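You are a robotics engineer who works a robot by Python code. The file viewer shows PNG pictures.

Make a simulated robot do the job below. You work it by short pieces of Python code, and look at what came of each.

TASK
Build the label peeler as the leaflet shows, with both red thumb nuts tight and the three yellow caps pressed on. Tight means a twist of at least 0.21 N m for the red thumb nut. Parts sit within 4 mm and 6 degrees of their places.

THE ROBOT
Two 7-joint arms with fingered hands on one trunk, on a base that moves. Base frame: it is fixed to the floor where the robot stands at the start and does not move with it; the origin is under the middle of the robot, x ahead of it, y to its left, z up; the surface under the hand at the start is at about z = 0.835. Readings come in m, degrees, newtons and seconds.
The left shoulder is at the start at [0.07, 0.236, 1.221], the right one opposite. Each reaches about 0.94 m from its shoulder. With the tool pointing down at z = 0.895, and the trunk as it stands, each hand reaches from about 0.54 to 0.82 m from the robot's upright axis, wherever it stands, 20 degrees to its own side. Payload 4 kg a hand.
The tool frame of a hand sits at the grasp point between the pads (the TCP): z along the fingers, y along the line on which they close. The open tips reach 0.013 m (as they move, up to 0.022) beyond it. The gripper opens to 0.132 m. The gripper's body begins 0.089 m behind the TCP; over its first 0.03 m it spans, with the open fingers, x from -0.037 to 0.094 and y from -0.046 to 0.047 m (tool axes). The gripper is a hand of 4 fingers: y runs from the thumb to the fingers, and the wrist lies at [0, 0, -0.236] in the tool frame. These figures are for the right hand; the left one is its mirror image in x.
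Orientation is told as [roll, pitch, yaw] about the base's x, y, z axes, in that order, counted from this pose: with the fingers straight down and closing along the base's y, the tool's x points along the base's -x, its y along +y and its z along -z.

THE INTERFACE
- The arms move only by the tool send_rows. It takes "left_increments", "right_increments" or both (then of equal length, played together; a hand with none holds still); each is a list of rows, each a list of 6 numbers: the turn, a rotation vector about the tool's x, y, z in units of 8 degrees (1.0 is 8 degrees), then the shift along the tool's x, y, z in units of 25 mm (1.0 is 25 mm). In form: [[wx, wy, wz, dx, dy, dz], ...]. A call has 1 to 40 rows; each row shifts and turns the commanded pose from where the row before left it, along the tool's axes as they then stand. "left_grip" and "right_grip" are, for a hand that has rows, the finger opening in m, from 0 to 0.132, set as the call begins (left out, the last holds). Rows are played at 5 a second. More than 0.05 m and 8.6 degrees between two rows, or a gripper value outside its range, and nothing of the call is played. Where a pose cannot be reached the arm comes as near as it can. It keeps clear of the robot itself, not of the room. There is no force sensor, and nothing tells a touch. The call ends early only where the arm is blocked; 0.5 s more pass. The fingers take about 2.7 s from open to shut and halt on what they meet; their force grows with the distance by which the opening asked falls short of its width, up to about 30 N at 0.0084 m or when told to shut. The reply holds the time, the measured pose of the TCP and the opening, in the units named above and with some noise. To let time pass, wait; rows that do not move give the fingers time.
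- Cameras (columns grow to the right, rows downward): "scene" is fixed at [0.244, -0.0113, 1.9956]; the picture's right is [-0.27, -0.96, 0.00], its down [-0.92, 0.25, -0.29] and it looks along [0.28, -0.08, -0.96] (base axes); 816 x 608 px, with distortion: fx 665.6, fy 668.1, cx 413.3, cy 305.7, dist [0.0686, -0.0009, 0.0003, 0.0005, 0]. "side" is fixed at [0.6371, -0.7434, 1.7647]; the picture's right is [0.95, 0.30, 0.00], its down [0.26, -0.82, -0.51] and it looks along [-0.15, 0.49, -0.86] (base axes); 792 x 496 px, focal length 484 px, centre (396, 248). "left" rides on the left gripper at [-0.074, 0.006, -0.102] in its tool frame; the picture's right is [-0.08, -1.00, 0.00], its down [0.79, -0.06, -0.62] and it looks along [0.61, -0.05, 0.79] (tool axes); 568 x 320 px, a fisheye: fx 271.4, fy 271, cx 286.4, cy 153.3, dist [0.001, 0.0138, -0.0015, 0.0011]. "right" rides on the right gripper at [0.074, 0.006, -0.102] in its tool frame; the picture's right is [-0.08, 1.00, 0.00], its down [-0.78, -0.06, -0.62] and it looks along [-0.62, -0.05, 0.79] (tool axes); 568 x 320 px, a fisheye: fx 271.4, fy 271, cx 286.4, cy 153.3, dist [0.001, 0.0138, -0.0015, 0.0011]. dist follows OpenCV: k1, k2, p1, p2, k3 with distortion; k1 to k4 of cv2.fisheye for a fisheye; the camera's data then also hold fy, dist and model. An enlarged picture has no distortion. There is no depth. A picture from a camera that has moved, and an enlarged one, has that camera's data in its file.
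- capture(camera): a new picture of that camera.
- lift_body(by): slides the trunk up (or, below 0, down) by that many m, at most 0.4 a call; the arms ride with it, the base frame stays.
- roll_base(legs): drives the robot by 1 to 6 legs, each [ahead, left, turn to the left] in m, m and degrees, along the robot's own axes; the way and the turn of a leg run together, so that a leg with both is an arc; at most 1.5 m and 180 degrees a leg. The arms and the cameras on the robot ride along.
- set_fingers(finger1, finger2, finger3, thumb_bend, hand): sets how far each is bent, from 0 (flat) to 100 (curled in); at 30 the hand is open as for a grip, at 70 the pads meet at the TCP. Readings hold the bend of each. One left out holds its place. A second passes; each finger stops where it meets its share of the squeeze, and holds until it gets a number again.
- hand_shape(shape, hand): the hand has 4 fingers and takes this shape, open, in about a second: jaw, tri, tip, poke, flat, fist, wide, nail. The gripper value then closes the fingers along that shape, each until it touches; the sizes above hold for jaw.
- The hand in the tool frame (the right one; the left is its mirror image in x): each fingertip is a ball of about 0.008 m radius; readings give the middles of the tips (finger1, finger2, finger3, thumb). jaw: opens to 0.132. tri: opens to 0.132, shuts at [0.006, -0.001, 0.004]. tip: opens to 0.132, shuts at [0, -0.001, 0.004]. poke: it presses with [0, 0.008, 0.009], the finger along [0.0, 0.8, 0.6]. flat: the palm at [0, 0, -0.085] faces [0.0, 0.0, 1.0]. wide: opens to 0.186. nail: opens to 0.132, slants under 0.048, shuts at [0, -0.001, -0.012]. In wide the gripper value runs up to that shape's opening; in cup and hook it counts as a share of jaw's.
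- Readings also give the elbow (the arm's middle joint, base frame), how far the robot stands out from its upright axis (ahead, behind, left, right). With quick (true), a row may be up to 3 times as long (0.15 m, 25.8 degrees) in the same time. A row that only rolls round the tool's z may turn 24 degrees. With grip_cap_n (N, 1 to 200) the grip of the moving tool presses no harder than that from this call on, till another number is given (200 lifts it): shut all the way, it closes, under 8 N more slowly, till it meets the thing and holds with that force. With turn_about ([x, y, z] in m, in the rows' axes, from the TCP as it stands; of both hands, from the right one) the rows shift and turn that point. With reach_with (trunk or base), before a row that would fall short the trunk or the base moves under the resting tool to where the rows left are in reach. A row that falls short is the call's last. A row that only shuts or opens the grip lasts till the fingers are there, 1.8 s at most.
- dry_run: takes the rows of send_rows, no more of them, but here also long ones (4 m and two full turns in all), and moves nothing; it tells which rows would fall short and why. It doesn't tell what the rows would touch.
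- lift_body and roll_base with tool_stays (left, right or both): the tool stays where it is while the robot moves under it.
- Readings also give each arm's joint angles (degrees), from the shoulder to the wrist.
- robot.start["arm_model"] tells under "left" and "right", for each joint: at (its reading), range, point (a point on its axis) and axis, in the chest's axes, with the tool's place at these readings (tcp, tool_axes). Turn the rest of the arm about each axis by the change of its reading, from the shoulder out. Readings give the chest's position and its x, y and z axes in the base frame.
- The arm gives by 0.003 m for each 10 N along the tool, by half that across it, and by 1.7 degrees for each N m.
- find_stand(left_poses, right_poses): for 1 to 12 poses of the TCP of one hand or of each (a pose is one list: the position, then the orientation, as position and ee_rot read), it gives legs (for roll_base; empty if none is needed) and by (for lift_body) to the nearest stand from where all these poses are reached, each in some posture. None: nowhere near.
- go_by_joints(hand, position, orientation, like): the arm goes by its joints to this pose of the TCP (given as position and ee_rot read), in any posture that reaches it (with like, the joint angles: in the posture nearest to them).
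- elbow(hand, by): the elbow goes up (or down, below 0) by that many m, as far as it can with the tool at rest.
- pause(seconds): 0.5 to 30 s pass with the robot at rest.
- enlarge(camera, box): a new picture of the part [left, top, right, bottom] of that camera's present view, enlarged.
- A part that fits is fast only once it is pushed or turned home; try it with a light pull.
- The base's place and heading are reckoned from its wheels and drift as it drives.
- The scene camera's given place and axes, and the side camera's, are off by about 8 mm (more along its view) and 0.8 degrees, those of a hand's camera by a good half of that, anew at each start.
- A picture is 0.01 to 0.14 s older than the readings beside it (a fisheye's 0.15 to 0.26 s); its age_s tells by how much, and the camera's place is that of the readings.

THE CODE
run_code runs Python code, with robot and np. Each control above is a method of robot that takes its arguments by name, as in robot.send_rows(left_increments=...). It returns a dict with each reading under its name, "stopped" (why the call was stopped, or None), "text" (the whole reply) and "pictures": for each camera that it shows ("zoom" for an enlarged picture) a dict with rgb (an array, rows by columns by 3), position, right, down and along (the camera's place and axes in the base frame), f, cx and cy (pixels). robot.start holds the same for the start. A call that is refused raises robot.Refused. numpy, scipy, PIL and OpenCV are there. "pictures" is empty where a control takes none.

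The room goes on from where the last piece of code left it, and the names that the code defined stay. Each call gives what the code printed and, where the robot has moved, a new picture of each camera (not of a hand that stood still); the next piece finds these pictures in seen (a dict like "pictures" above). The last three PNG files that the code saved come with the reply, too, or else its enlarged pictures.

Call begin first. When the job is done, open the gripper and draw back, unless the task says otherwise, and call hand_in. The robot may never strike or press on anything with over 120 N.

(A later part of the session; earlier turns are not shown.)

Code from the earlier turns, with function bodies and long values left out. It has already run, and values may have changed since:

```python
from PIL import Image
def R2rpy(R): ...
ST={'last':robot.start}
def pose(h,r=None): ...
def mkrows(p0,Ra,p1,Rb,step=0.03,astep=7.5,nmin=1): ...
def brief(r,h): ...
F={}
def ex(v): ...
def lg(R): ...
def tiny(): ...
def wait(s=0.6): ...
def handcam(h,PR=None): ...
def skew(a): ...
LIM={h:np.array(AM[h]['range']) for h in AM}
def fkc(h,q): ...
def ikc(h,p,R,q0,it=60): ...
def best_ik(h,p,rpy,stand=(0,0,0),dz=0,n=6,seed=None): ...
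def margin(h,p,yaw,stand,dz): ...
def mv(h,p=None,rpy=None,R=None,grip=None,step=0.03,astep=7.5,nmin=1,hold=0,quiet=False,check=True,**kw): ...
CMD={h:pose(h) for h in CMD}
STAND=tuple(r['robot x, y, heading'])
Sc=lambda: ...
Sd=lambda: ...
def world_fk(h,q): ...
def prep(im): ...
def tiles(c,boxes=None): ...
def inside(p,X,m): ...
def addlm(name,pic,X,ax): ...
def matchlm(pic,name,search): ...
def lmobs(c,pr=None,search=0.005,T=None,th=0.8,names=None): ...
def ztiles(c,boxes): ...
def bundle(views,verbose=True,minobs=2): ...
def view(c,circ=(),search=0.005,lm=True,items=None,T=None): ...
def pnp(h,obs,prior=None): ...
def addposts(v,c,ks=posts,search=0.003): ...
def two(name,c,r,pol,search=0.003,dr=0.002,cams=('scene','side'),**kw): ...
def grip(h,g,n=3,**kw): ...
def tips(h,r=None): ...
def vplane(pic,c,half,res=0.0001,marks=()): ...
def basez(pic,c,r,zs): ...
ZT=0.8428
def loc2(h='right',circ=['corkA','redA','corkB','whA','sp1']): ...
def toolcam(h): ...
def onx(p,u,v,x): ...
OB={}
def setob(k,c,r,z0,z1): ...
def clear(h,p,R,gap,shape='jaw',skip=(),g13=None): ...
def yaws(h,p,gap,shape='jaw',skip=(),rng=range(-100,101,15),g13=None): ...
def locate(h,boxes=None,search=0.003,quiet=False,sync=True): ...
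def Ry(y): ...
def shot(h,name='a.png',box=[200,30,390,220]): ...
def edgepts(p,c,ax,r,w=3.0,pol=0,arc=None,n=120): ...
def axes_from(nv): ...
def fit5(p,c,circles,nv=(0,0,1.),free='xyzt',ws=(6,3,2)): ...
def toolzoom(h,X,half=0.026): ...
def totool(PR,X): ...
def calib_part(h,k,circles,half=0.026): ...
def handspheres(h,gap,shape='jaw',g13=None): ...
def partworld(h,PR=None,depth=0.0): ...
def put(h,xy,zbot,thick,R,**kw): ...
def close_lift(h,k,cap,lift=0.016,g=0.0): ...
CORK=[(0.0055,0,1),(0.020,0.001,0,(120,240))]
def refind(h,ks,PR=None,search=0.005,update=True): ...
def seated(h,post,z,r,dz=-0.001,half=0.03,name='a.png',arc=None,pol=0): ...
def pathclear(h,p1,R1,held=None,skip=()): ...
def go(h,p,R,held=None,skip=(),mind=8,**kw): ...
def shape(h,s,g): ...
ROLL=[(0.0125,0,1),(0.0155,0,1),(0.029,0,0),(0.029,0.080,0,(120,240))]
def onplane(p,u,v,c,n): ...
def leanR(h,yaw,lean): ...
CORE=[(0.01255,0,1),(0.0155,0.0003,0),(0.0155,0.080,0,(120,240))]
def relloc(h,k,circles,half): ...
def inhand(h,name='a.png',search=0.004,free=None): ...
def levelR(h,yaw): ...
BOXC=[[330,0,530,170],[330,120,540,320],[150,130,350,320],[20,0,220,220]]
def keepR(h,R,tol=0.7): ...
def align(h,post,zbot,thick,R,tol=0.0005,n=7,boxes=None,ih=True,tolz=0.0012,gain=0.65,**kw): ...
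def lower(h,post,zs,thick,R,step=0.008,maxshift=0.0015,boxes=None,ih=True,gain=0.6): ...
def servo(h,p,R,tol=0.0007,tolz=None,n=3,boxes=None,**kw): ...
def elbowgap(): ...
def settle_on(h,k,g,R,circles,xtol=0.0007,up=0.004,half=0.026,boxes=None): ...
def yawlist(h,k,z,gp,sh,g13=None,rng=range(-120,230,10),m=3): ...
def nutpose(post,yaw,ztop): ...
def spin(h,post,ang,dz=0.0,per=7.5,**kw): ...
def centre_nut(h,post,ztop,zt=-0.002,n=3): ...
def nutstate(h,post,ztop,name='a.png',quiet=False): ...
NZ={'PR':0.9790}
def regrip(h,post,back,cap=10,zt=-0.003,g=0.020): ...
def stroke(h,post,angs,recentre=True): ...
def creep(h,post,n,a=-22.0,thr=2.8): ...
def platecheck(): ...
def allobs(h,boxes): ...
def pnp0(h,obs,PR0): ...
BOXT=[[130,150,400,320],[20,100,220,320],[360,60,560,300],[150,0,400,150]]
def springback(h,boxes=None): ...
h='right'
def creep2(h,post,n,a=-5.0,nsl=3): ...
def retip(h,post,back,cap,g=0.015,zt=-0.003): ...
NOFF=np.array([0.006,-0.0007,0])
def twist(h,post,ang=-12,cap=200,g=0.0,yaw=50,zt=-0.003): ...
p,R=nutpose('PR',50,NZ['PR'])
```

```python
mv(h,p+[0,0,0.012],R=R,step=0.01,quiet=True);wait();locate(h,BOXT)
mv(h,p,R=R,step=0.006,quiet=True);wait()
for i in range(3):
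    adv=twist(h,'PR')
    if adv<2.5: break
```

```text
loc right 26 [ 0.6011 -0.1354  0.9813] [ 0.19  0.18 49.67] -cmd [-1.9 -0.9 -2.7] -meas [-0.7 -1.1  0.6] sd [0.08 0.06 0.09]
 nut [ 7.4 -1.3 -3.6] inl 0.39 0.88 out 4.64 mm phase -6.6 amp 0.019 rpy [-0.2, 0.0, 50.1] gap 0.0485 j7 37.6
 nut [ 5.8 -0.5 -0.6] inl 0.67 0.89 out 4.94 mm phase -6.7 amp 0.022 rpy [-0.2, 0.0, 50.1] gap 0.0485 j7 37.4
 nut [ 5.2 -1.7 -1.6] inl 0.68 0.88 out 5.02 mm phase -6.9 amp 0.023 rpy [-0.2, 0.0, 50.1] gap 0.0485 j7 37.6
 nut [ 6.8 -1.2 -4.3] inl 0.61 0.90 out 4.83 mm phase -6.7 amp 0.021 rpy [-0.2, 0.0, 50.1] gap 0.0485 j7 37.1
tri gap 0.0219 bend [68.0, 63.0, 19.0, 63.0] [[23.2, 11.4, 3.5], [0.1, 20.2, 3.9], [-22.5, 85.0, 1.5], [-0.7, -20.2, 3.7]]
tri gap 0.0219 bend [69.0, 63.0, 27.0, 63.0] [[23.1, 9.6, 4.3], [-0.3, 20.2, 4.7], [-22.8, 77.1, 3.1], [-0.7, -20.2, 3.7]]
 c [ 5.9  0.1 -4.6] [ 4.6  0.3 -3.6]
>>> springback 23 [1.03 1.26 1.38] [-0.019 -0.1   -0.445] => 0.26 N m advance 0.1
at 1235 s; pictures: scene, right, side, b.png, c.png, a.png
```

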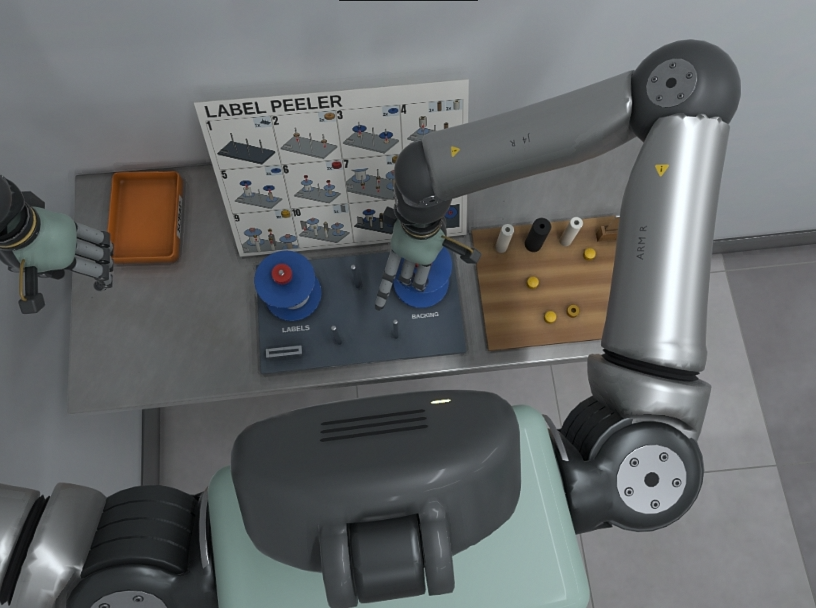

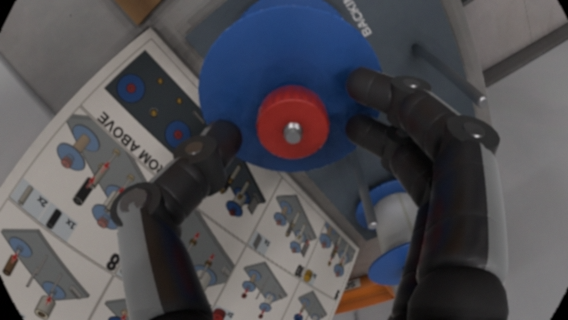

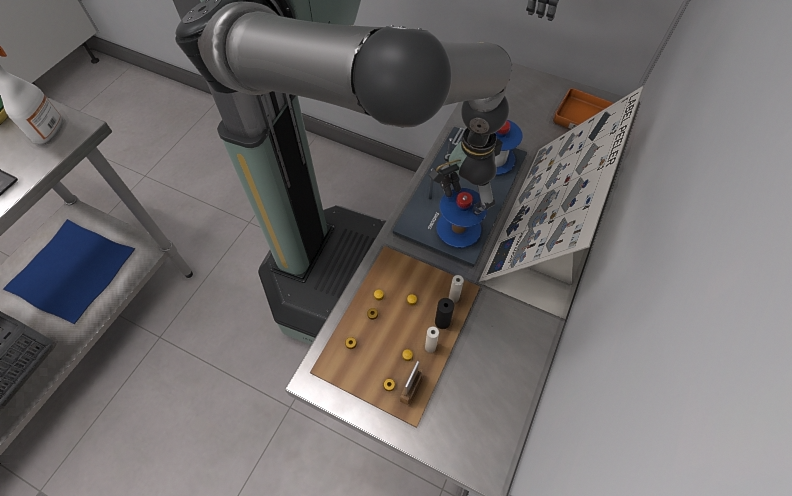

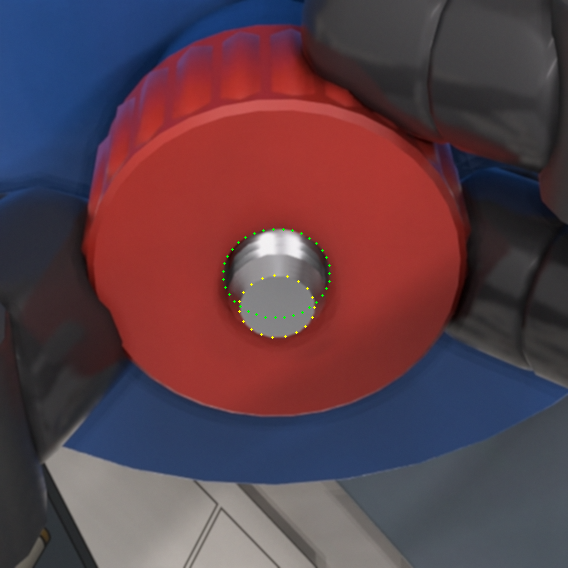

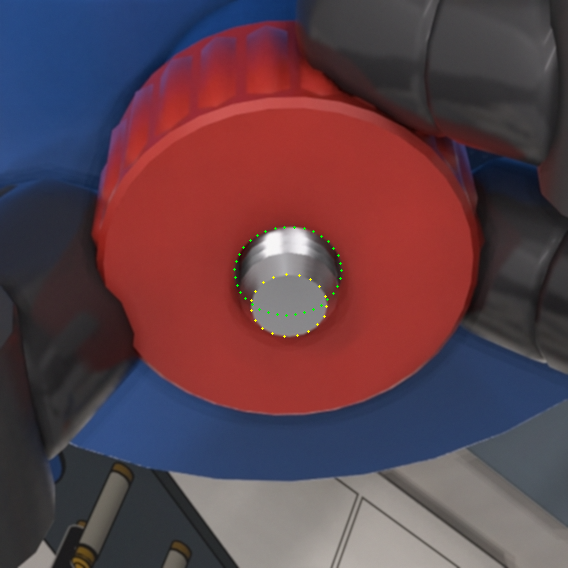

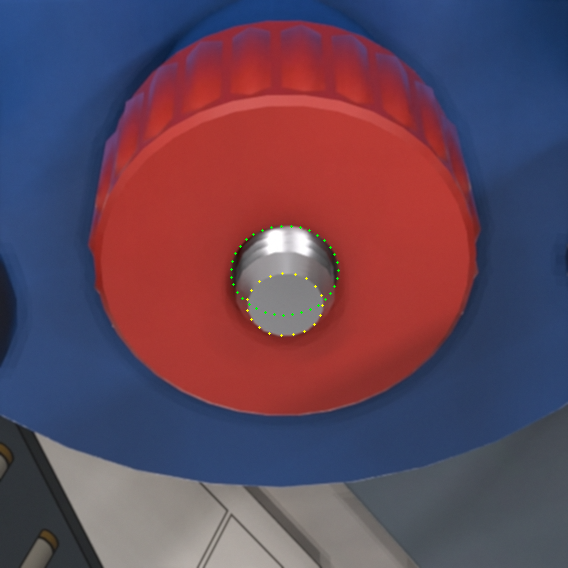

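```python
adv=twist(h,'PR')
CMD[h]=pose(h)
mv(h,CMD[h][0]+[0,0,0.05],step=0.012,quiet=True);wait()
for k in['sp1','sp2','sp3']:
    print(F[k],OB[k])
    print('nail');yawlist(h,k,ZT-0.0045,0.029,'nail')
    print('jaw');yawlist(h,k,ZT+0.013,0.034,'jaw',g13=0.012)
print({k:(v[0].round(3).tolist(),)+v[1:] for k,v in OB.items() if not k.startswith(('scrap','peel','hold'))});tiny()
```

```text
nut [ 5.8 -0.5 -2.9] inl 0.63 0.90 out 4.85 mm phase -6.5 amp 0.020 rpy [-0.1, 0.1, 50.0] gap 0.0486 j7 36.7
tri gap 0.0218 bend [68.0, 63.0, 14.0, 63.0] [[22.7, 12.0, 3.9], [0.0, 19.5, 4.6], [-22.8, 89.4, -1.4], [0.7, -20.2, 3.7]]
tri gap 0.0219 bend [69.0, 63.0, 14.0, 63.0] [[22.9, 11.1, 3.7], [0.0, 19.5, 4.6], [-22.8, 89.4, -1.4], [0.7, -20.2, 3.7]]
 c [ 5.6  0.4 -3.8] [ 4.5  0.5 -3. ]
>>> springback 23 [1.2  0.59 0.98] [-0.075 -0.115 -0.505] => 0.30 N m advance 0.9
{'c': array([ 0.4775, -0.3874,  0.8528]), 'r': 0.0045, 'pol': 1} (array([ 0.4775, -0.3874]), 0.011, 0.83, 0.853)
nail
sp1 [(-100, 4.1, 'cap3'), (-90, 9.1, 'cap2'), (40, 7.6, 'cap1'), (50, 13.8, 'cap1'), (60, 19.0, 'cap1'), (70, 23.3, 'cap1'), (80, 27.1, 'cap1'), (90, 30.7, 'cap1'), (100, 26.9, 'cap1'), (110, 21.7, 'cap2'), (120, 13.8, 'sp2')]
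jaw
sp1 [(-120, 18.0, 'cap1'), (-110, 16.4, 'cap1'), (-100, 11.7, 'cap1'), (-90, 7.2, 'cap1'), (-80, 3.2, 'cap1'), (90, 6.5, 'cap1'), (100, 11.0, 'cap1'), (110, 15.6, 'cap1'), (120, 17.4, 'sp2'), (130, 13.7, 'cap1'), (140, 8.2, 'cap1'), (220, 7.3, 'cap1')]
{'c': array([ 0.4561, -0.4599,  0.8527]), 'r': 0.0045, 'pol': 1} (array([ 0.4561, -0.4599]), 0.011, 0.83, 0.853)
nail
sp2 [(-120, 6.1, 'sp3'), (-60, 7.6, 'cap3'), (20, 4.8, 'sp1'), (30, 17.4, 'sp1'), (40, 29.0, 'sp1'), (50, 40.3, 'sp1'), (60, 41.6, 'sp3'), (70, 43.0, 'sp3'), (80, 45.1, 'cap3'), (90, 42.4, 'cap3'), (100, 42.5, 'cap3'), (110, 38.0, 'sp1'), (120, 30.3, 'sp1'), (130, 23.0, 'sp1'), (140, 16.3, 'sp1'), (150, 11.0, 'sp1'), (160, 8.3, 'sp1'), (170, 8.8, 'sp1'), (180, 12.3, 'sp1'), (190, 18.1, 'sp1'), (200, 25.0, 'sp1'), (210, 13.0, 'sp3')]
jaw
sp2 [(-120, 40.7, 'sp1'), (-110, 36.7, 'sp1'), (-100, 33.2, 'sp1'), (-90, 29.5, 'sp1'), (-80, 24.9, 'sp1'), (-70, 20.5, 'sp1'), (-60, 17.4, 'sp1'), (-50, 16.3, 'sp1'), (-40, 17.4, 'sp1'), (-30, 20.3, 'sp1'), (-20, 21.8, 'sp1'), (-10, 22.0, 'sp1'), (0, 19.2, 'sp1'), (10, 16.9, 'sp1'), (20, 16.4, 'sp1'), (30, 18.2, 'sp1'), (40, 21.6, 'sp1'), (50, 26.4, 'sp1'), (60, 30.6, 'sp1'), (70, 34.3, 'sp1'), (80, 37.8, 'sp1'), (90, 41.9, 'sp1'), (100, 46.3, 'sp1'), (110, 41.1, 'sp1'), (120, 35.4, 'sp1'), (130, 30.2, 'sp1'), (140, 25.7, 'sp1'), (150, 22.4, 'sp1'), (160, 20.8, 'sp1'), (170, 21.0, 'sp1'), (180, 23.1, 'sp1'), (190, 26.9, 'sp1'), (200, 31.6, 'sp1'), (210, 37.0, 'sp1'), (220, 42.7, 'sp1')]
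{'c': array([ 0.5542, -0.5166,  0.8526]), 'r': 0.0045, 'pol': 1} (array([ 0.5542, -0.5166]), 0.011, 0.83, 0.853)
nail
sp3 []
jaw
sp3 [(10, 3.3, 'hold4'), (20, 4.2, 'peel10')]
{'sp1': ([0.477, -0.387], 0.011, 0.83, 0.853), 'sp2': ([0.456, -0.46], 0.011, 0.83, 0.853), 'sp3': ([0.554, -0.517], 0.011, 0.83, 0.853), 'cap1': ([0.477, -0.344], 0.01, 0.83, 0.858), 'cap2': ([0.546, -0.334], 0.01, 0.83, 0.858), 'cap3': ([0.571, -0.451], 0.01, 0.83, 0.858), 'whA': ([0.629, -0.301], 0.011, 0.83, 0.927), 'whB': ([0.61, -0.42], 0.011, 0.83, 0.927), 'blk': ([0.619, -0.361], 0.016, 0.83, 0.927), 'PL': ([0.636, 0.087], 0.005, 0.83, 0.98), 'PR': ([0.6, -0.14], 0.005, 0.83, 0.98), 'PM': ([0.623, -0.027], 0.004, 0.83, 0.956), 'P1': ([0.531, 0.029], 0.004, 0.83, 0.956), 'P2': ([0.515, -0.07], 0.004, 0.83, 0.956), 'corkA': ([0.636, 0.087], 0.02, 0.85, 0.861), 'corkB': ([0.6, -0.14], 0.02, 0.85, 0.861), 'dR1': ([0.6, -0.14], 0.05, 0.85, 0.864), 'dL1': ([0.636, 0.087], 0.05, 0.85, 0.864), 'roll': ([0.636, 0.087], 0.029, 0.85, 0.943), 'core': ([0.6, -0.14], 0.016, 0.85, 0.943), 'dL2': ([0.636, 0.087], 0.05, 0.94, 0.9455), 'hubL': ([0.636, 0.087], 0.012, 0.94, 0.961), 'dR2': ([0.6, -0.14], 0.05, 0.94, 0.9455), 'hubR': ([0.6, -0.14], 0.012, 0.94, 0.961), 'nutR': ([0.6, -0.14], 0.0165, 0.96, 0.975), 'nutL': ([0.636, 0.087], 0.0165, 0.96, 0.975)}
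at 1246 s; pictures: scene, right, side, c.png, a.png, t.png
```

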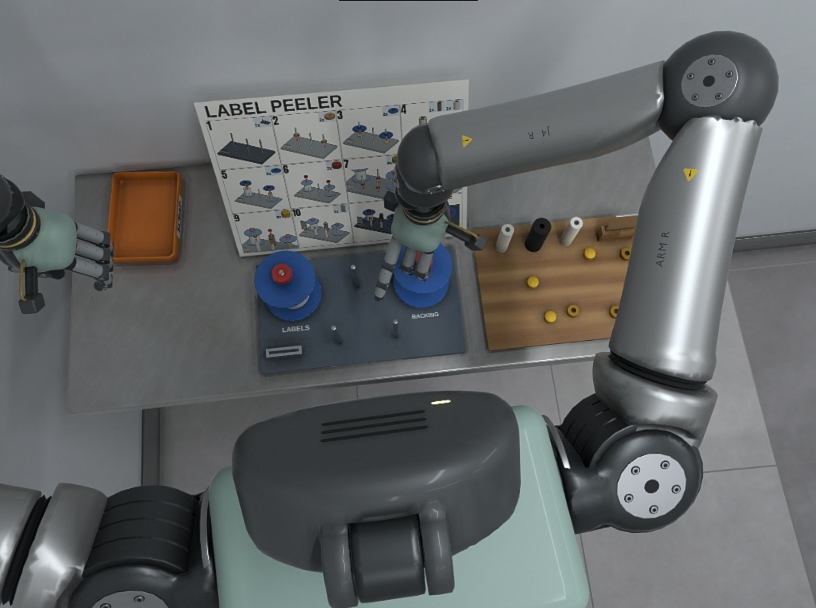

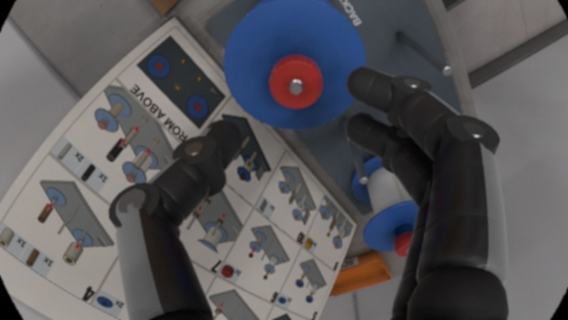

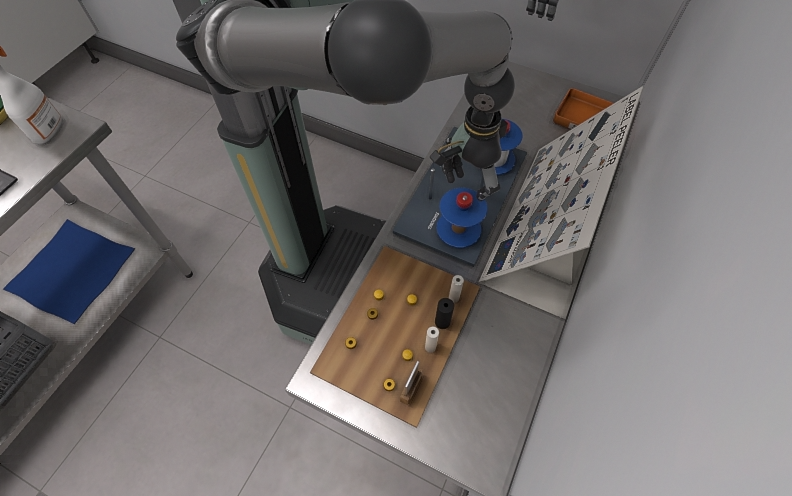

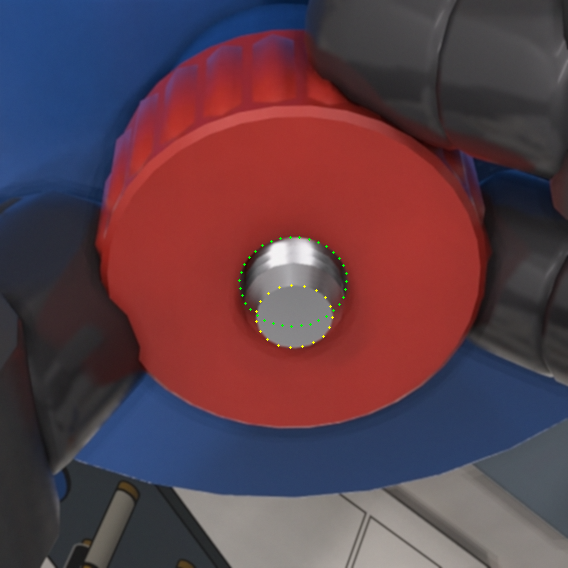

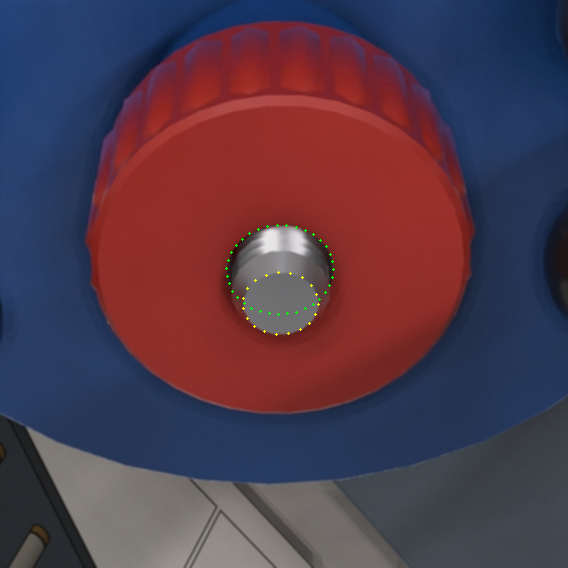

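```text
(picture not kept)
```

```python
go(h,np.array([0.47,-0.33,1.03]),Ry(70))
shape(h,'jaw',0.034)
a=robot.enlarge(camera='scene',box=[335,145,475,245])['pictures']['zoom']['rgb'];Image.fromarray(a).save('a.png')
a=robot.enlarge(camera='scene',box=[230,180,370,280])['pictures']['zoom']['rgb'];Image.fromarray(a).save('b.png')
a=robot.enlarge(camera='side',box=[330,300,470,410])['pictures']['zoom']['rgb'];Image.fromarray(a).save('c.png')
```

```text
go right [0.4708, -0.3331, 1.028] [0.3, -0.2, 69.9] gap 0.0493 q [118, 74, -116, 144, -84, 5, -5] elb [0.3112, -0.5675, 1.3679] clear (np.float64(35.3), 'nutR')
at 1254 s; pictures: scene, right, side, a.png, b.png, c.png
```

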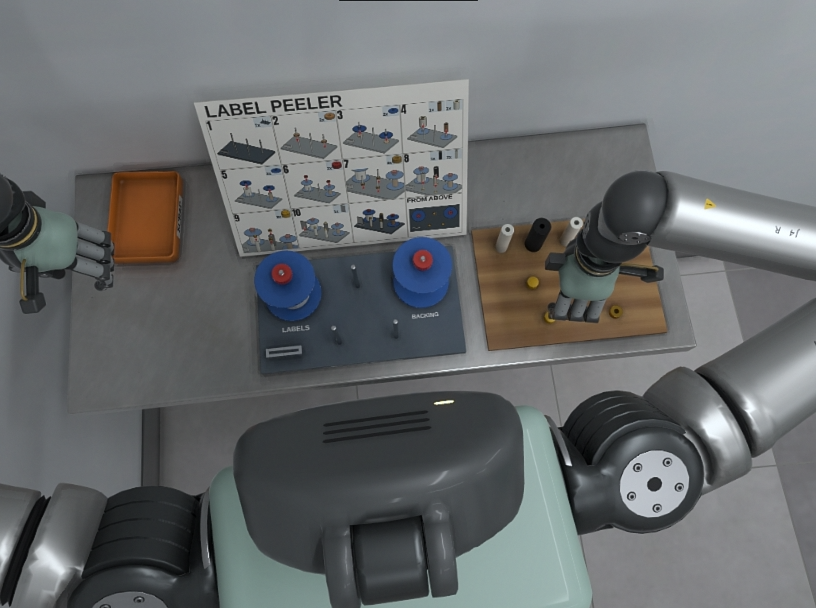

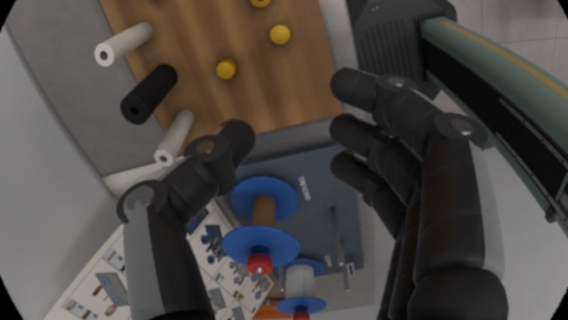

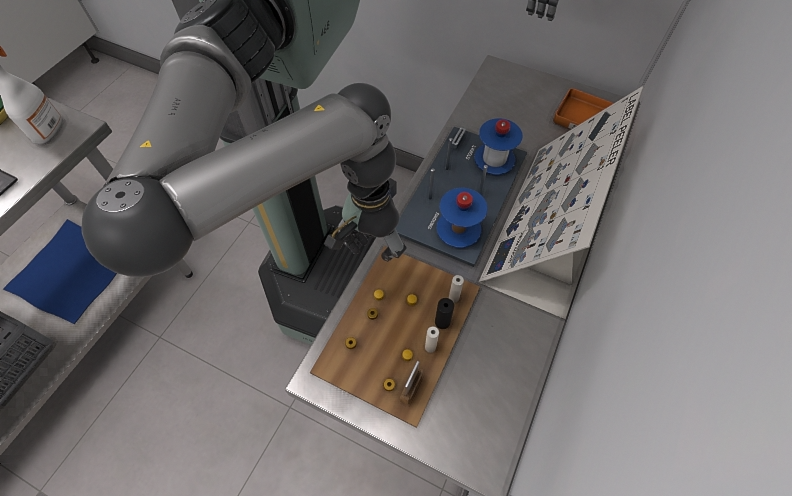

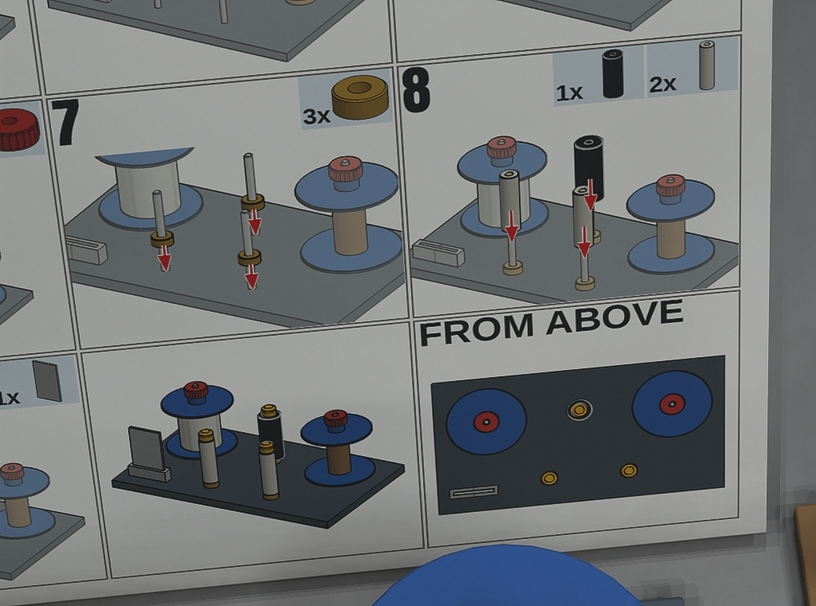

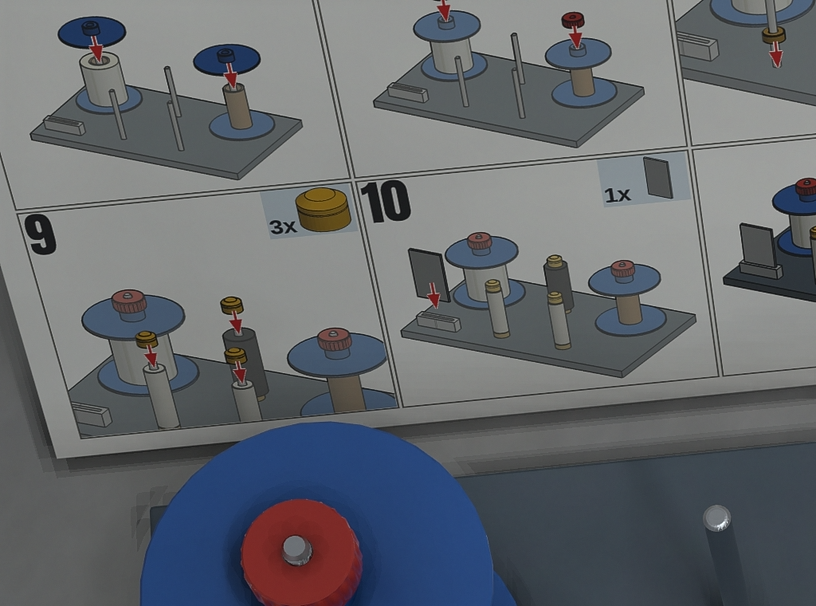

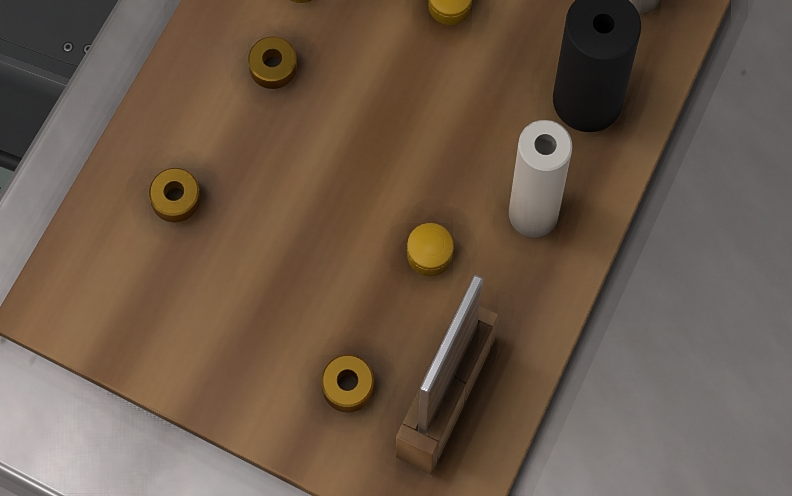

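```python
print(CORK,ROLL,CORE,BOXC)
for post in['PM','P1','P2']:
    for z in(0.92,0.90,0.88):
        o=[(y,clear(h,np.array([*F[post]['c'][:2],z]),Ry(y),0.03,'nail',[post])) for y in range(-100,230,10)]
        print(post,z,[(y,float(a),b) for y,(a,b) in o if a>5])
k='sp2';shape(h,'nail',0.030);tips(h)
R=Ry(70)@ex([np.radians(-2),0,0]);g=np.array([*F[k]['c'][:2],ZT-0.0045])
go(h,g+[0,0,0.12],R);locate(h)
go(h,g+[0,0,0.04],R,skip=[k],step=0.02);locate(h);tiny()
```

```text
[(0.0055, 0, 1), (0.02, 0.001, 0, (120, 240))] [(0.0125, 0, 1), (0.0155, 0, 1), (0.029, 0, 0), (0.029, 0.08, 0, (120, 240))] [(0.01255, 0, 1), (0.0155, 0.0003, 0), (0.0155, 0.08, 0, (120, 240))] [[330, 0, 530, 170], [330, 120, 540, 320], [150, 130, 350, 320], [20, 0, 220, 220]]
PM 0.92 [(-100, 19.6, 'leaflet'), (-90, 17.8, 'leaflet'), (-80, 18.3, 'leaflet'), (-70, 20.1, 'dL2'), (-60, 7.3, 'dL2'), (60, 9.4, 'P1'), (90, 8.7, 'P2'), (110, 11.7, 'P2'), (220, 5.5, 'dR2')]
PM 0.9 [(-100, 9.6, 'leaflet'), (-90, 7.8, 'leaflet'), (-80, 8.3, 'leaflet'), (-70, 11.5, 'leaflet'), (-60, 6.8, 'dL2'), (60, 9.4, 'P1'), (90, 8.7, 'P2'), (110, 11.7, 'P2')]
PM 0.88 [(-60, 6.8, 'dL2'), (60, 9.4, 'P1'), (110, 11.7, 'P2'), (220, 5.2, 'dR2')]
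P1 0.92 [(-10, 8.9, 'dL2'), (0, 21.6, 'dL2'), (10, 33.3, 'P2'), (20, 41.1, 'P2'), (30, 47.5, 'PM'), (40, 40.2, 'PM'), (50, 35.3, 'PM'), (60, 33.8, 'PM'), (70, 33.6, 'dL2'), (80, 25.5, 'dL2'), (90, 18.4, 'dL2'), (100, 12.8, 'dL2'), (110, 9.4, 'dL2'), (120, 8.4, 'dL2'), (130, 9.9, 'dL2'), (140, 12.0, 'P2'), (170, 7.0, 'P2'), (200, 9.6, 'P2'), (210, 13.3, 'PM')]
P1 0.9 [(-10, 8.4, 'dL2'), (0, 20.0, 'dL2'), (10, 30.6, 'dL2'), (20, 39.5, 'P2'), (30, 46.1, 'PM'), (40, 38.5, 'PM'), (50, 33.5, 'PM'), (60, 32.0, 'PM'), (70, 30.8, 'dL2'), (80, 21.1, 'dL2'), (90, 12.4, 'dL2'), (100, 5.5, 'dL2'), (140, 6.6, 'dL2'), (170, 7.0, 'P2'), (200, 9.6, 'P2'), (210, 13.3, 'PM')]
P1 0.88 [(-10, 9.3, 'dL2'), (0, 19.7, 'dL2'), (10, 28.8, 'dL2'), (20, 37.1, 'dL2'), (30, 41.8, 'nutL'), (40, 38.5, 'PM'), (50, 33.5, 'PM'), (60, 26.8, 'P2'), (70, 18.3, 'P2'), (80, 13.9, 'P2'), (90, 14.5, 'dL2'), (100, 8.2, 'dL2'), (140, 9.2, 'dL2'), (170, 7.0, 'P2'), (200, 8.8, 'nutL')]
P2 0.92 [(-70, 11.1, 'dR2'), (-40, 12.0, 'P1'), (-10, 7.0, 'P1'), (20, 9.5, 'dR2'), (80, 8.6, 'dR2'), (90, 15.8, 'dR2'), (100, 24.1, 'dR2'), (110, 32.5, 'dR2'), (120, 39.6, 'nutR'), (130, 34.7, 'nutR'), (140, 32.0, 'PR'), (150, 32.6, 'PR'), (160, 25.3, 'dR2'), (170, 12.7, 'dR2')]
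P2 0.9 [(-70, 9.0, 'dR2'), (-40, 12.0, 'P1'), (-10, 7.0, 'P1'), (90, 11.6, 'dR2'), (100, 21.4, 'dR2'), (110, 31.6, 'dR2'), (120, 23.3, 'nutR'), (130, 16.5, 'nutR'), (140, 13.6, 'nutR'), (150, 14.1, 'nutR'), (160, 18.2, 'nutR'), (170, 10.4, 'dR2')]
P2 0.88 [(-70, 8.4, 'dR2'), (-40, 12.0, 'P1'), (-10, 7.0, 'P1'), (20, 6.7, 'dR2'), (80, 5.8, 'dR2'), (90, 13.7, 'dR2'), (100, 22.5, 'dR2'), (110, 22.0, 'dR2'), (120, 11.2, 'nutR'), (170, 9.7, 'dR2')]
nail gap 0.0293 bend [1.0, 66.0, 2.0, 50.0] [[23.6, 101.5, -11.4], [0.3, 23.8, -11.0], [-22.6, 100.7, -10.8], [0.4, -25.2, -12.2]]
Traceback (most recent call last):
  File "code131", line 8, in <module>
    go(h,g+[0,0,0.12],R);locate(h)
    ~~^^^^^^^^^^^^^^^^^^
  File "code56", line 20, in go
    mv(h,p,R=R,quiet=True,**kw);wait(0.5);CMD[h]=pose(h);r=ST['last']
    ~~^^^^^^^^^^^^^^^^^^^^^^^^^
  File "code18", line 12, in mv
    if not t.startswith('every'): raise RuntimeError(t)
                                  ^^^^^^^^^^^^^^^^^^^^^
RuntimeError: right hand would fall short: row 4, 5 (row 4: joint 3, 5 at its end (1 is at the shoulder); short by 0.028 m and 0.0 degrees; another posture of the arm reaches the last pose; with reach_with the robot looks for a place from which the rows are in reach)
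right fingertips at the last pose, as now bent (base frame): [[0.353, -0.445, 0.974], [0.434, -0.449, 0.971], [0.369, -0.401, 0.973], [0.479, -0.466, 0.971]]
at 1259 s; pictures: scene, right, side
```

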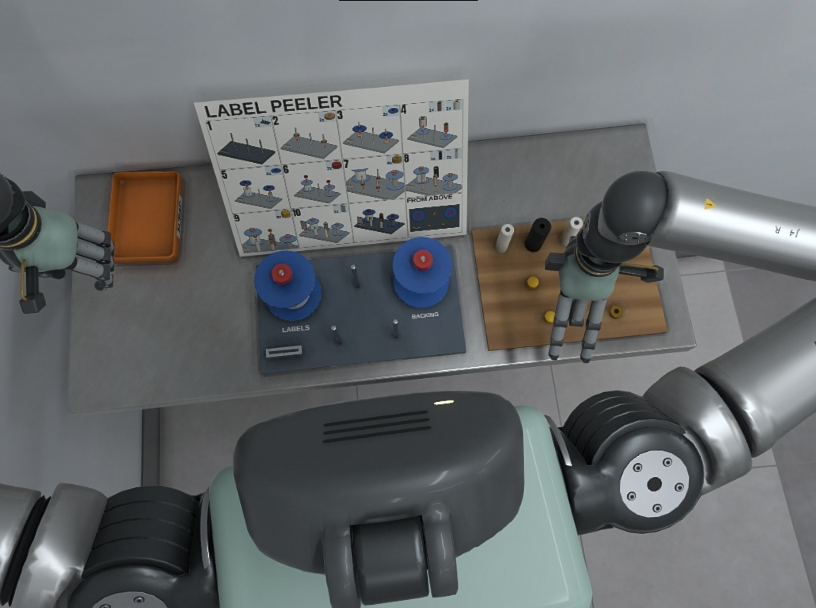

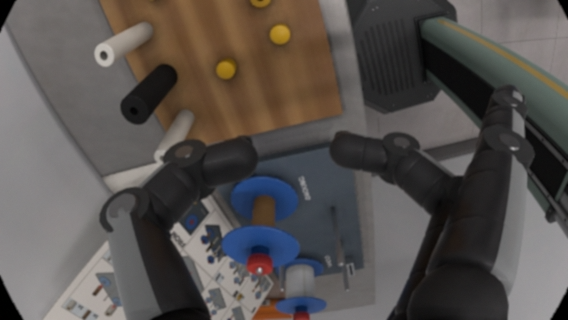

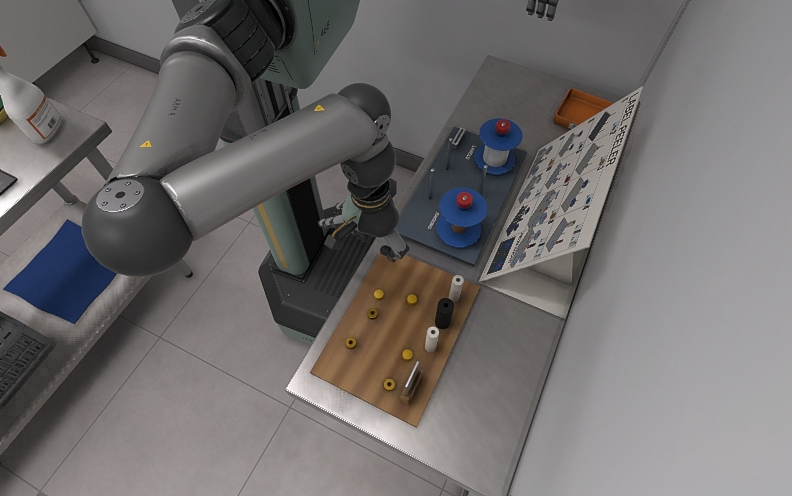

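```python
print(LIM['right'].T,STAND);brief(ST['last'],h)
q=ST['last'][h+'_joint angles']
for k,y in(('sp2',70),('sp1',80),('sp3',171)):
    for z in(0.838,0.88,0.96):
        print(k,z,best_ik(h,[*F[k]['c'][:2],z],[0,0,y],STAND,0.1,seed=q))
def dry(h,pts):
    p,R=CMD[h];rows=[]
    for p1,R1 in pts: rows+=mkrows(p,R,np.array(p1),R1,0.04,8,1);p,R=np.array(p1),R1
    return robot.dry_run(**{h+'_increments':rows})['text'].split('\n')[0]
k='sp2'
print(dry(h,[([0.49,-0.36,0.92],R),(g+[0,0,0.06],R),(g,R)]))
print(dry(h,[([0.54,-0.40,1.0],R),([0.50,-0.42,0.93],R),(g+[0,0,0.06],R),(g,R)]))
```

```text
[[ -66.  -23. -147.    2.  -84. -115. -172.]
 [ 170.  147.  147.  144.   84.  115.  172.]] (0.1677, 0.0077, -4.1)
right t 1259.0 p [0.471, -0.333, 1.028] rpy [0.3, -0.2, 69.9] gap 0.0293 q [117.8, 74.1, -116.2, 144.1, -84.3, 5.1, -5.4] elb [0.3112, -0.5675, 1.3679] 
sp2 0.838 [(np.float64(23.8), [56, 86, -89, 116, -60, -16, -48], [0.24, -0.58, 1.29])]
sp2 0.88 [(np.float64(17.1), [62, 89, -89, 121, -67, -13, -46], [0.23, -0.58, 1.31])]
sp2 0.96 [(np.float64(3.7), [68, 94, -79, 127, -80, -6, -41], [0.21, -0.58, 1.32])]
sp1 0.838 [(np.float64(18.7), [61, 77, -93, 120, -65, -21, -45], [0.29, -0.57, 1.27])]
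sp1 0.88 [(np.float64(12.9), [70, 79, -96, 125, -71, -17, -41], [0.28, -0.57, 1.29])]
sp1 0.96 [(np.float64(1.9), [89, 82, -100, 133, -82, -7, -34], [0.27, -0.57, 1.32])]
sp3 0.838 [(np.float64(14.6), [74, 75, -102, 94, -63, -6, -157], [0.31, -0.56, 1.28])]
sp3 0.88 [(np.float64(15.2), [80, 78, -102, 97, -69, -5, -156], [0.3, -0.57, 1.3])]
sp3 0.96 [(np.float64(3.6), [94, 81, -104, 103, -80, -1, -153], [0.28, -0.57, 1.32])]
every row is in reach
every row is in reach
at 1259 s; pictures: scene, side
```

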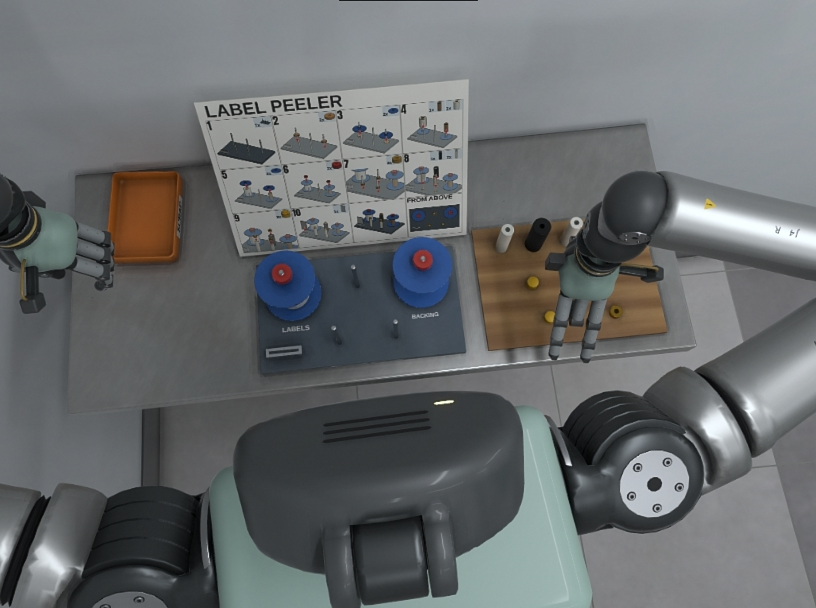

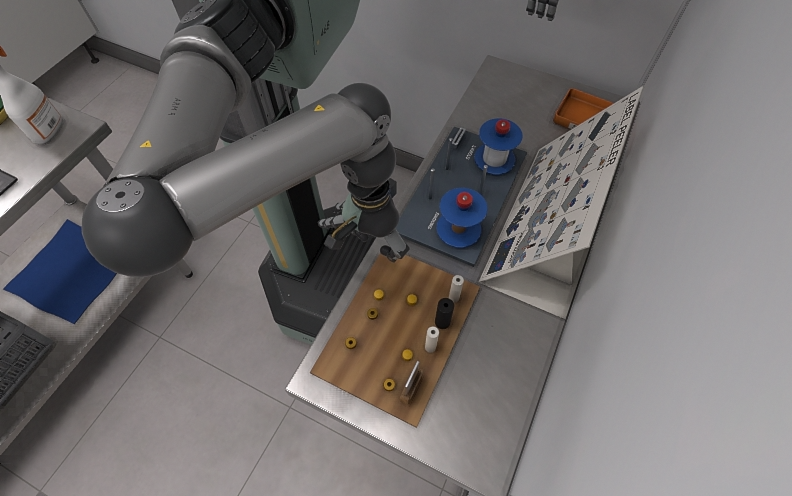

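```python
go(h,np.array([0.49,-0.36,0.92]),R,step=0.02)
go(h,g+[0,0,0.05],R,step=0.02,skip=[k]);locate(h)
SPC=[(0.0045,0,1),(0.011,0.0007,0,(120,240))]
servo(h,g+[0,0,0.02],R,step=0.01,n=2,tol=0.001,tolz=0.002);tiny()
```

```text
go right [0.4889, -0.3573, 0.9211] [1.6, 0.2, 70.3] gap 0.0294 q [102, 72, -124, 130, -70, -10, -19] elb [0.3291, -0.5651, 1.3366] clear (np.float64(57.8), 'blk')
go right [0.4577, -0.4586, 0.8894] [2.0, -0.2, 70.2] gap 0.0294 q [99, 88, -124, 121, -69, -11, -44] elb [0.2343, -0.5829, 1.3136] clear (np.float64(57.7), 'sp1')
 loc right 3 [ 0.4577 -0.4594  0.8884] [ 2.06 -0.28 70.13] -cmd [ 0.  -0.8 -1. ] -meas [ 0.  -0.8 -1. ] sd [0.08 0.1  0.14]
 loc right 2 [ 0.4551 -0.4616  0.8577] [ 2.1  -0.2  70.12] -cmd [-1.  -1.6 -0.6] -meas [ 0.1 -0.7 -0.9] sd [0.07 0.11 0.17]
 loc right 2 [ 0.4565 -0.4605  0.858 ] [ 2.09 -0.2  70.11] -cmd [ 0.7 -0.  -0.1] -meas [-0.8 -1.  -0.4] sd [0.06 0.11 0.17]
at 1267 s; pictures: scene, right, side, t.png
```

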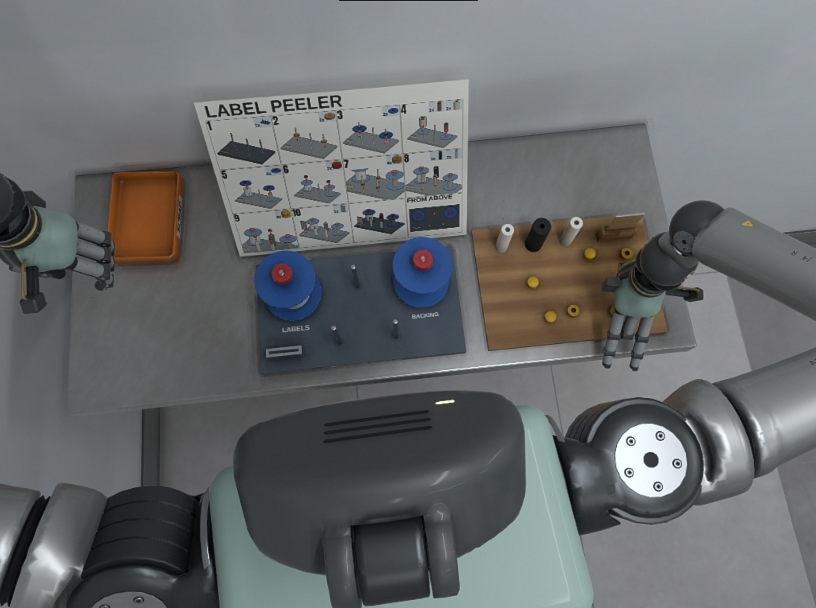

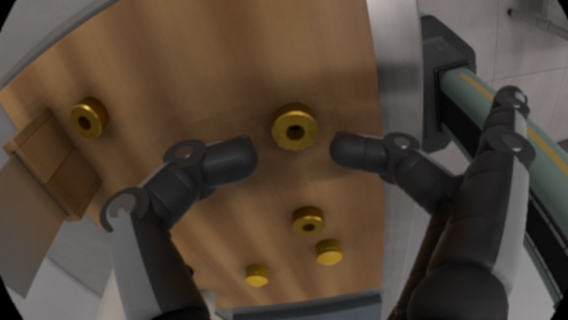

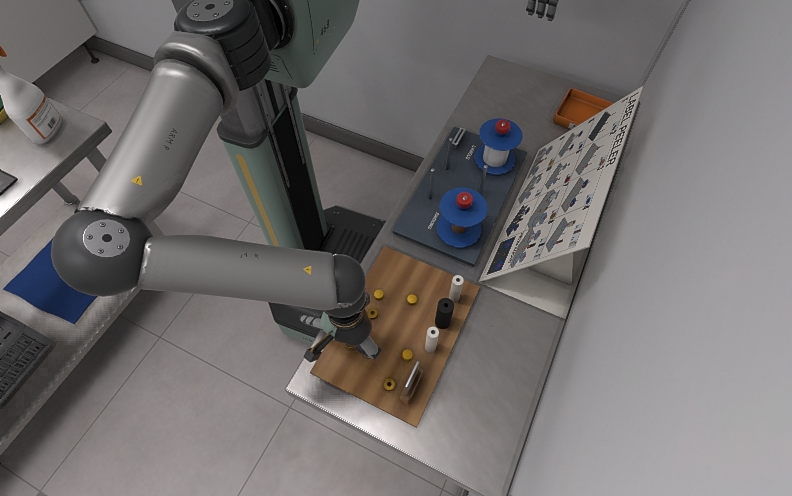

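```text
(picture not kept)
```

```python
settle_on(h,k,g,R,SPC,up=0.005,half=0.018)
f=close_lift(h,k,5,lift=0.024,g=0.0)
```

```text
loc right 2 [ 0.4556 -0.459   0.8435] [ 2.08 -0.2  70.11] -cmd [-0.5  0.9  0.2] -meas [-0.8 -0.4 -0.3] sd [0.07 0.11 0.16]
 loc right 2 [ 0.4559 -0.4599  0.8438] [ 2.08 -0.2  70.1 ] -cmd [-0.  -0.3  0.4] -meas [-1.  -1.6 -0.2] sd [0.07 0.11 0.16]
 loc right 2 [ 0.4578 -0.459   0.8396] [ 1.74 -0.29 69.97] -cmd [1.6 0.9 1.3] -meas [ 0.4 -1.1 -0.1] sd [0.08 0.12 0.16]
 loc right 2 [ 0.4563 -0.4594  0.8404] [ 1.69 -0.1  70.11] -cmd [0.6 1.5 2.1] -meas [-0.6 -1.  -0.8] sd [0.07 0.11 0.16]
before [  0.46   0.43 -12.26] [ 4.5672 10.8221] 0.8166666666666667
nail gap 0.0301 bend [1.0, 66.0, 2.0, 50.0] [[23.6, 101.5, -11.4], [0.2, 22.7, -11.3], [-22.6, 100.7, -10.8], [-0.1, -24.9, -11.9]]
nail gap 0.0161 bend [18.0, 72.0, 18.0, 52.0] [[23.2, 85.6, 1.5], [0.1, 13.7, -11.2], [-23.0, 85.6, -0.4], [0.0, -20.3, -12.9]]
 inhand sp2 [  0.18  -2.66 -13.55] tilt [ 0.07 -1.83] inl 0.89 moved [-0.27 -3.08 -1.29]
nail gap 0.016 bend [12.0, 72.0, 22.0, 52.0] [[22.7, 90.8, -2.8], [0.1, 13.7, -11.2], [-22.7, 83.1, 0.3], [0.0, -20.3, -12.9]]
 inhand sp2 [  0.5   -2.65 -13.65] tilt [ 0.22 -1.22] inl 0.97 moved [ 0.32  0.01 -0.1 ]
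at 1277 s; pictures: scene, right, side, b.png, a.png
```

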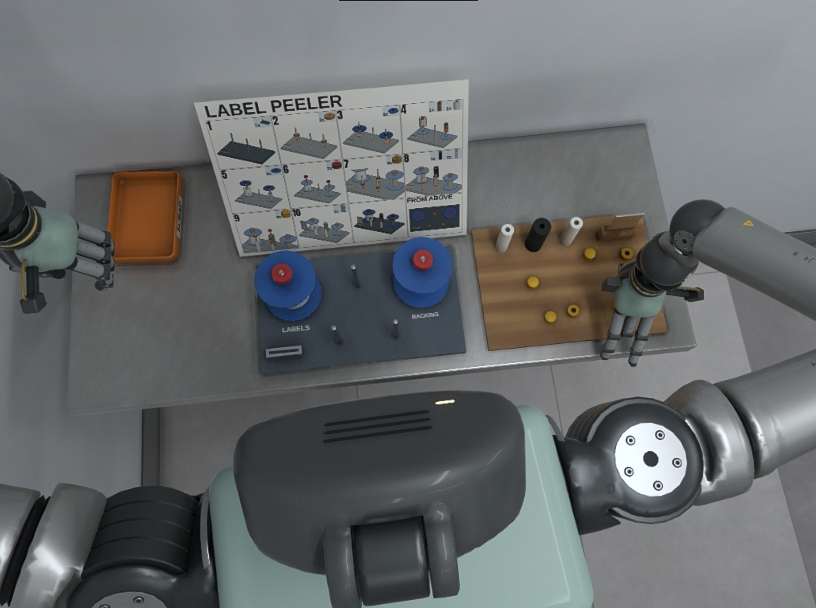

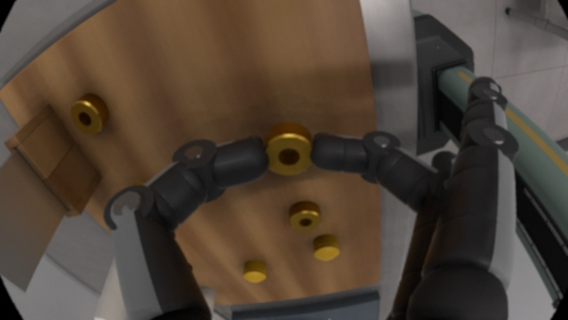

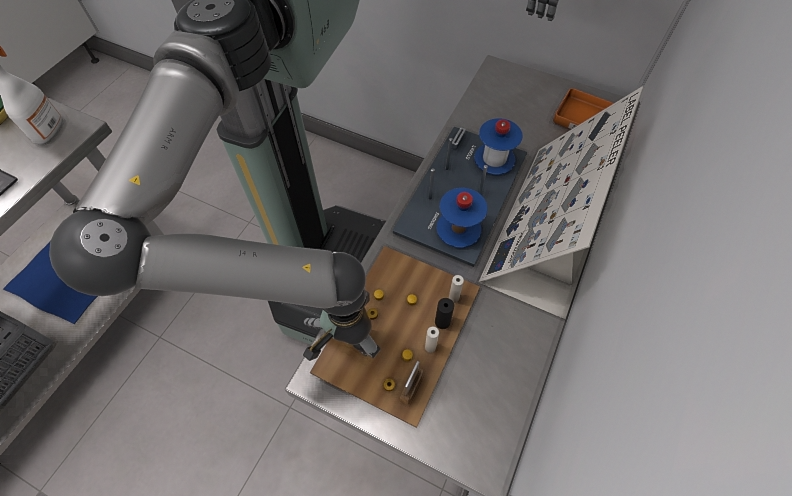

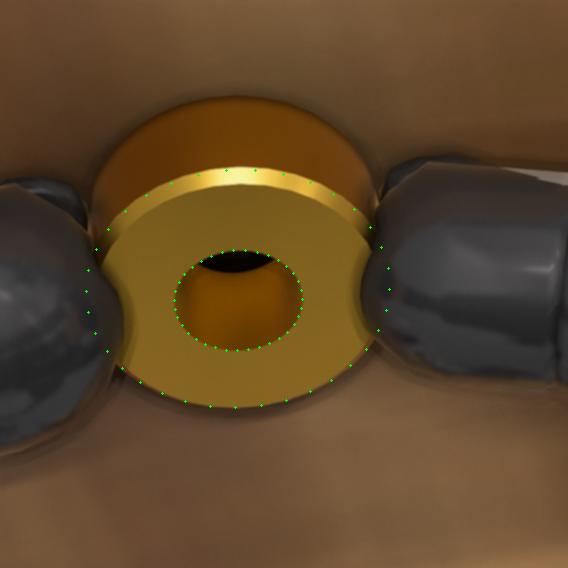

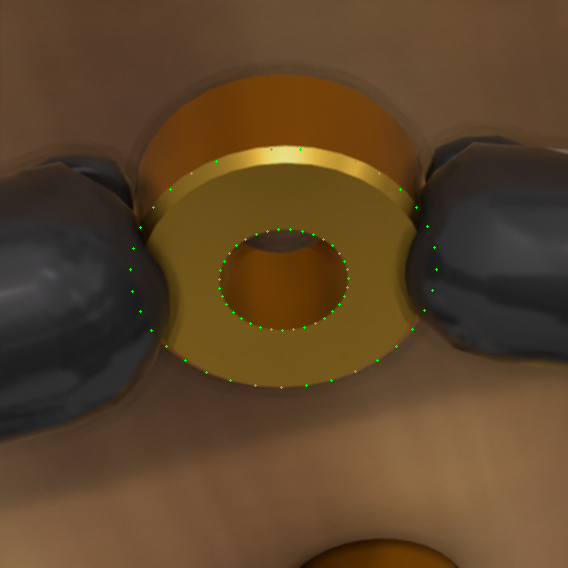

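```python
del OB[k];HS=(0.011,0.010,0)
Rk=CMD[h][1]
go(h,CMD[h][0]+[0,0,0.03],Rk,held=HS,step=0.015)
go(h,np.array([0.50,-0.37,0.93]),Rk,held=HS,step=0.02)
go(h,np.array([0.54,-0.28,1.02]),Rk,held=HS,step=0.02)
R=levelR(h,60)
go(h,put(h,F['PM']['c'][:2],1.02,0.010,R),R,held=HS,step=0.025)
go(h,put(h,F['PM']['c'][:2],0.98,0.010,R),R,held=HS,step=0.015,skip=['PM'])
align(h,'PM',0.968,0.010,R,n=1,boxes=BOXT)
```

```text
go right [0.4548, -0.4568, 0.8935] [2.3, -0.2, 69.9] gap 0.016 q [97, 89, -121, 121, -70, -11, -44] elb [0.2323, -0.5843, 1.3132] clear (np.float64(56.4), 'sp3')
go right [0.5021, -0.3688, 0.9292] [2.3, -0.1, 69.9] gap 0.016 q [97, 74, -116, 127, -74, -8, -23] elb [0.324, -0.5702, 1.3284] clear (np.float64(56.2), 'whB')
go right [0.5373, -0.2839, 1.0203] [1.9, -0.1, 70.0] gap 0.016 q [115, 57, -118, 132, -76, 7, -2] elb [0.4001, -0.521, 1.4001] clear (np.float64(56.1), 'blk')
go right [0.6204, -0.022, 1.0178] [0.9, -0.5, 60.4] gap 0.0159 q [105, 11, -107, 105, -71, 11, 29] elb [0.5538, -0.2954, 1.4102] clear (np.float64(40.1), 'PR')
go right [0.6196, -0.0265, 0.9754] [1.3, -0.3, 59.8] gap 0.0159 q [104, 10, -112, 104, -67, 9, 29] elb [0.5566, -0.2921, 1.3932] clear (np.float64(25.5), 'P1')
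 loc right 13 [ 0.6195 -0.0251  0.9652] [ 1.23 -0.26 59.93] -cmd [-1.2 -0.2  0.8] -meas [-1.1 -0.9  1.6] sd [0.11 0.1  0.1 ]
 inhand sp2 [  0.14  -2.71 -13.31] tilt [-0.04 -1.77] inl 0.72 moved [-0.36 -0.06  0.34]
  err [-0.9   0.04  0.47] lean [ 0.61 -0.01]
at 1289 s; pictures: scene, right, side, a.png
```

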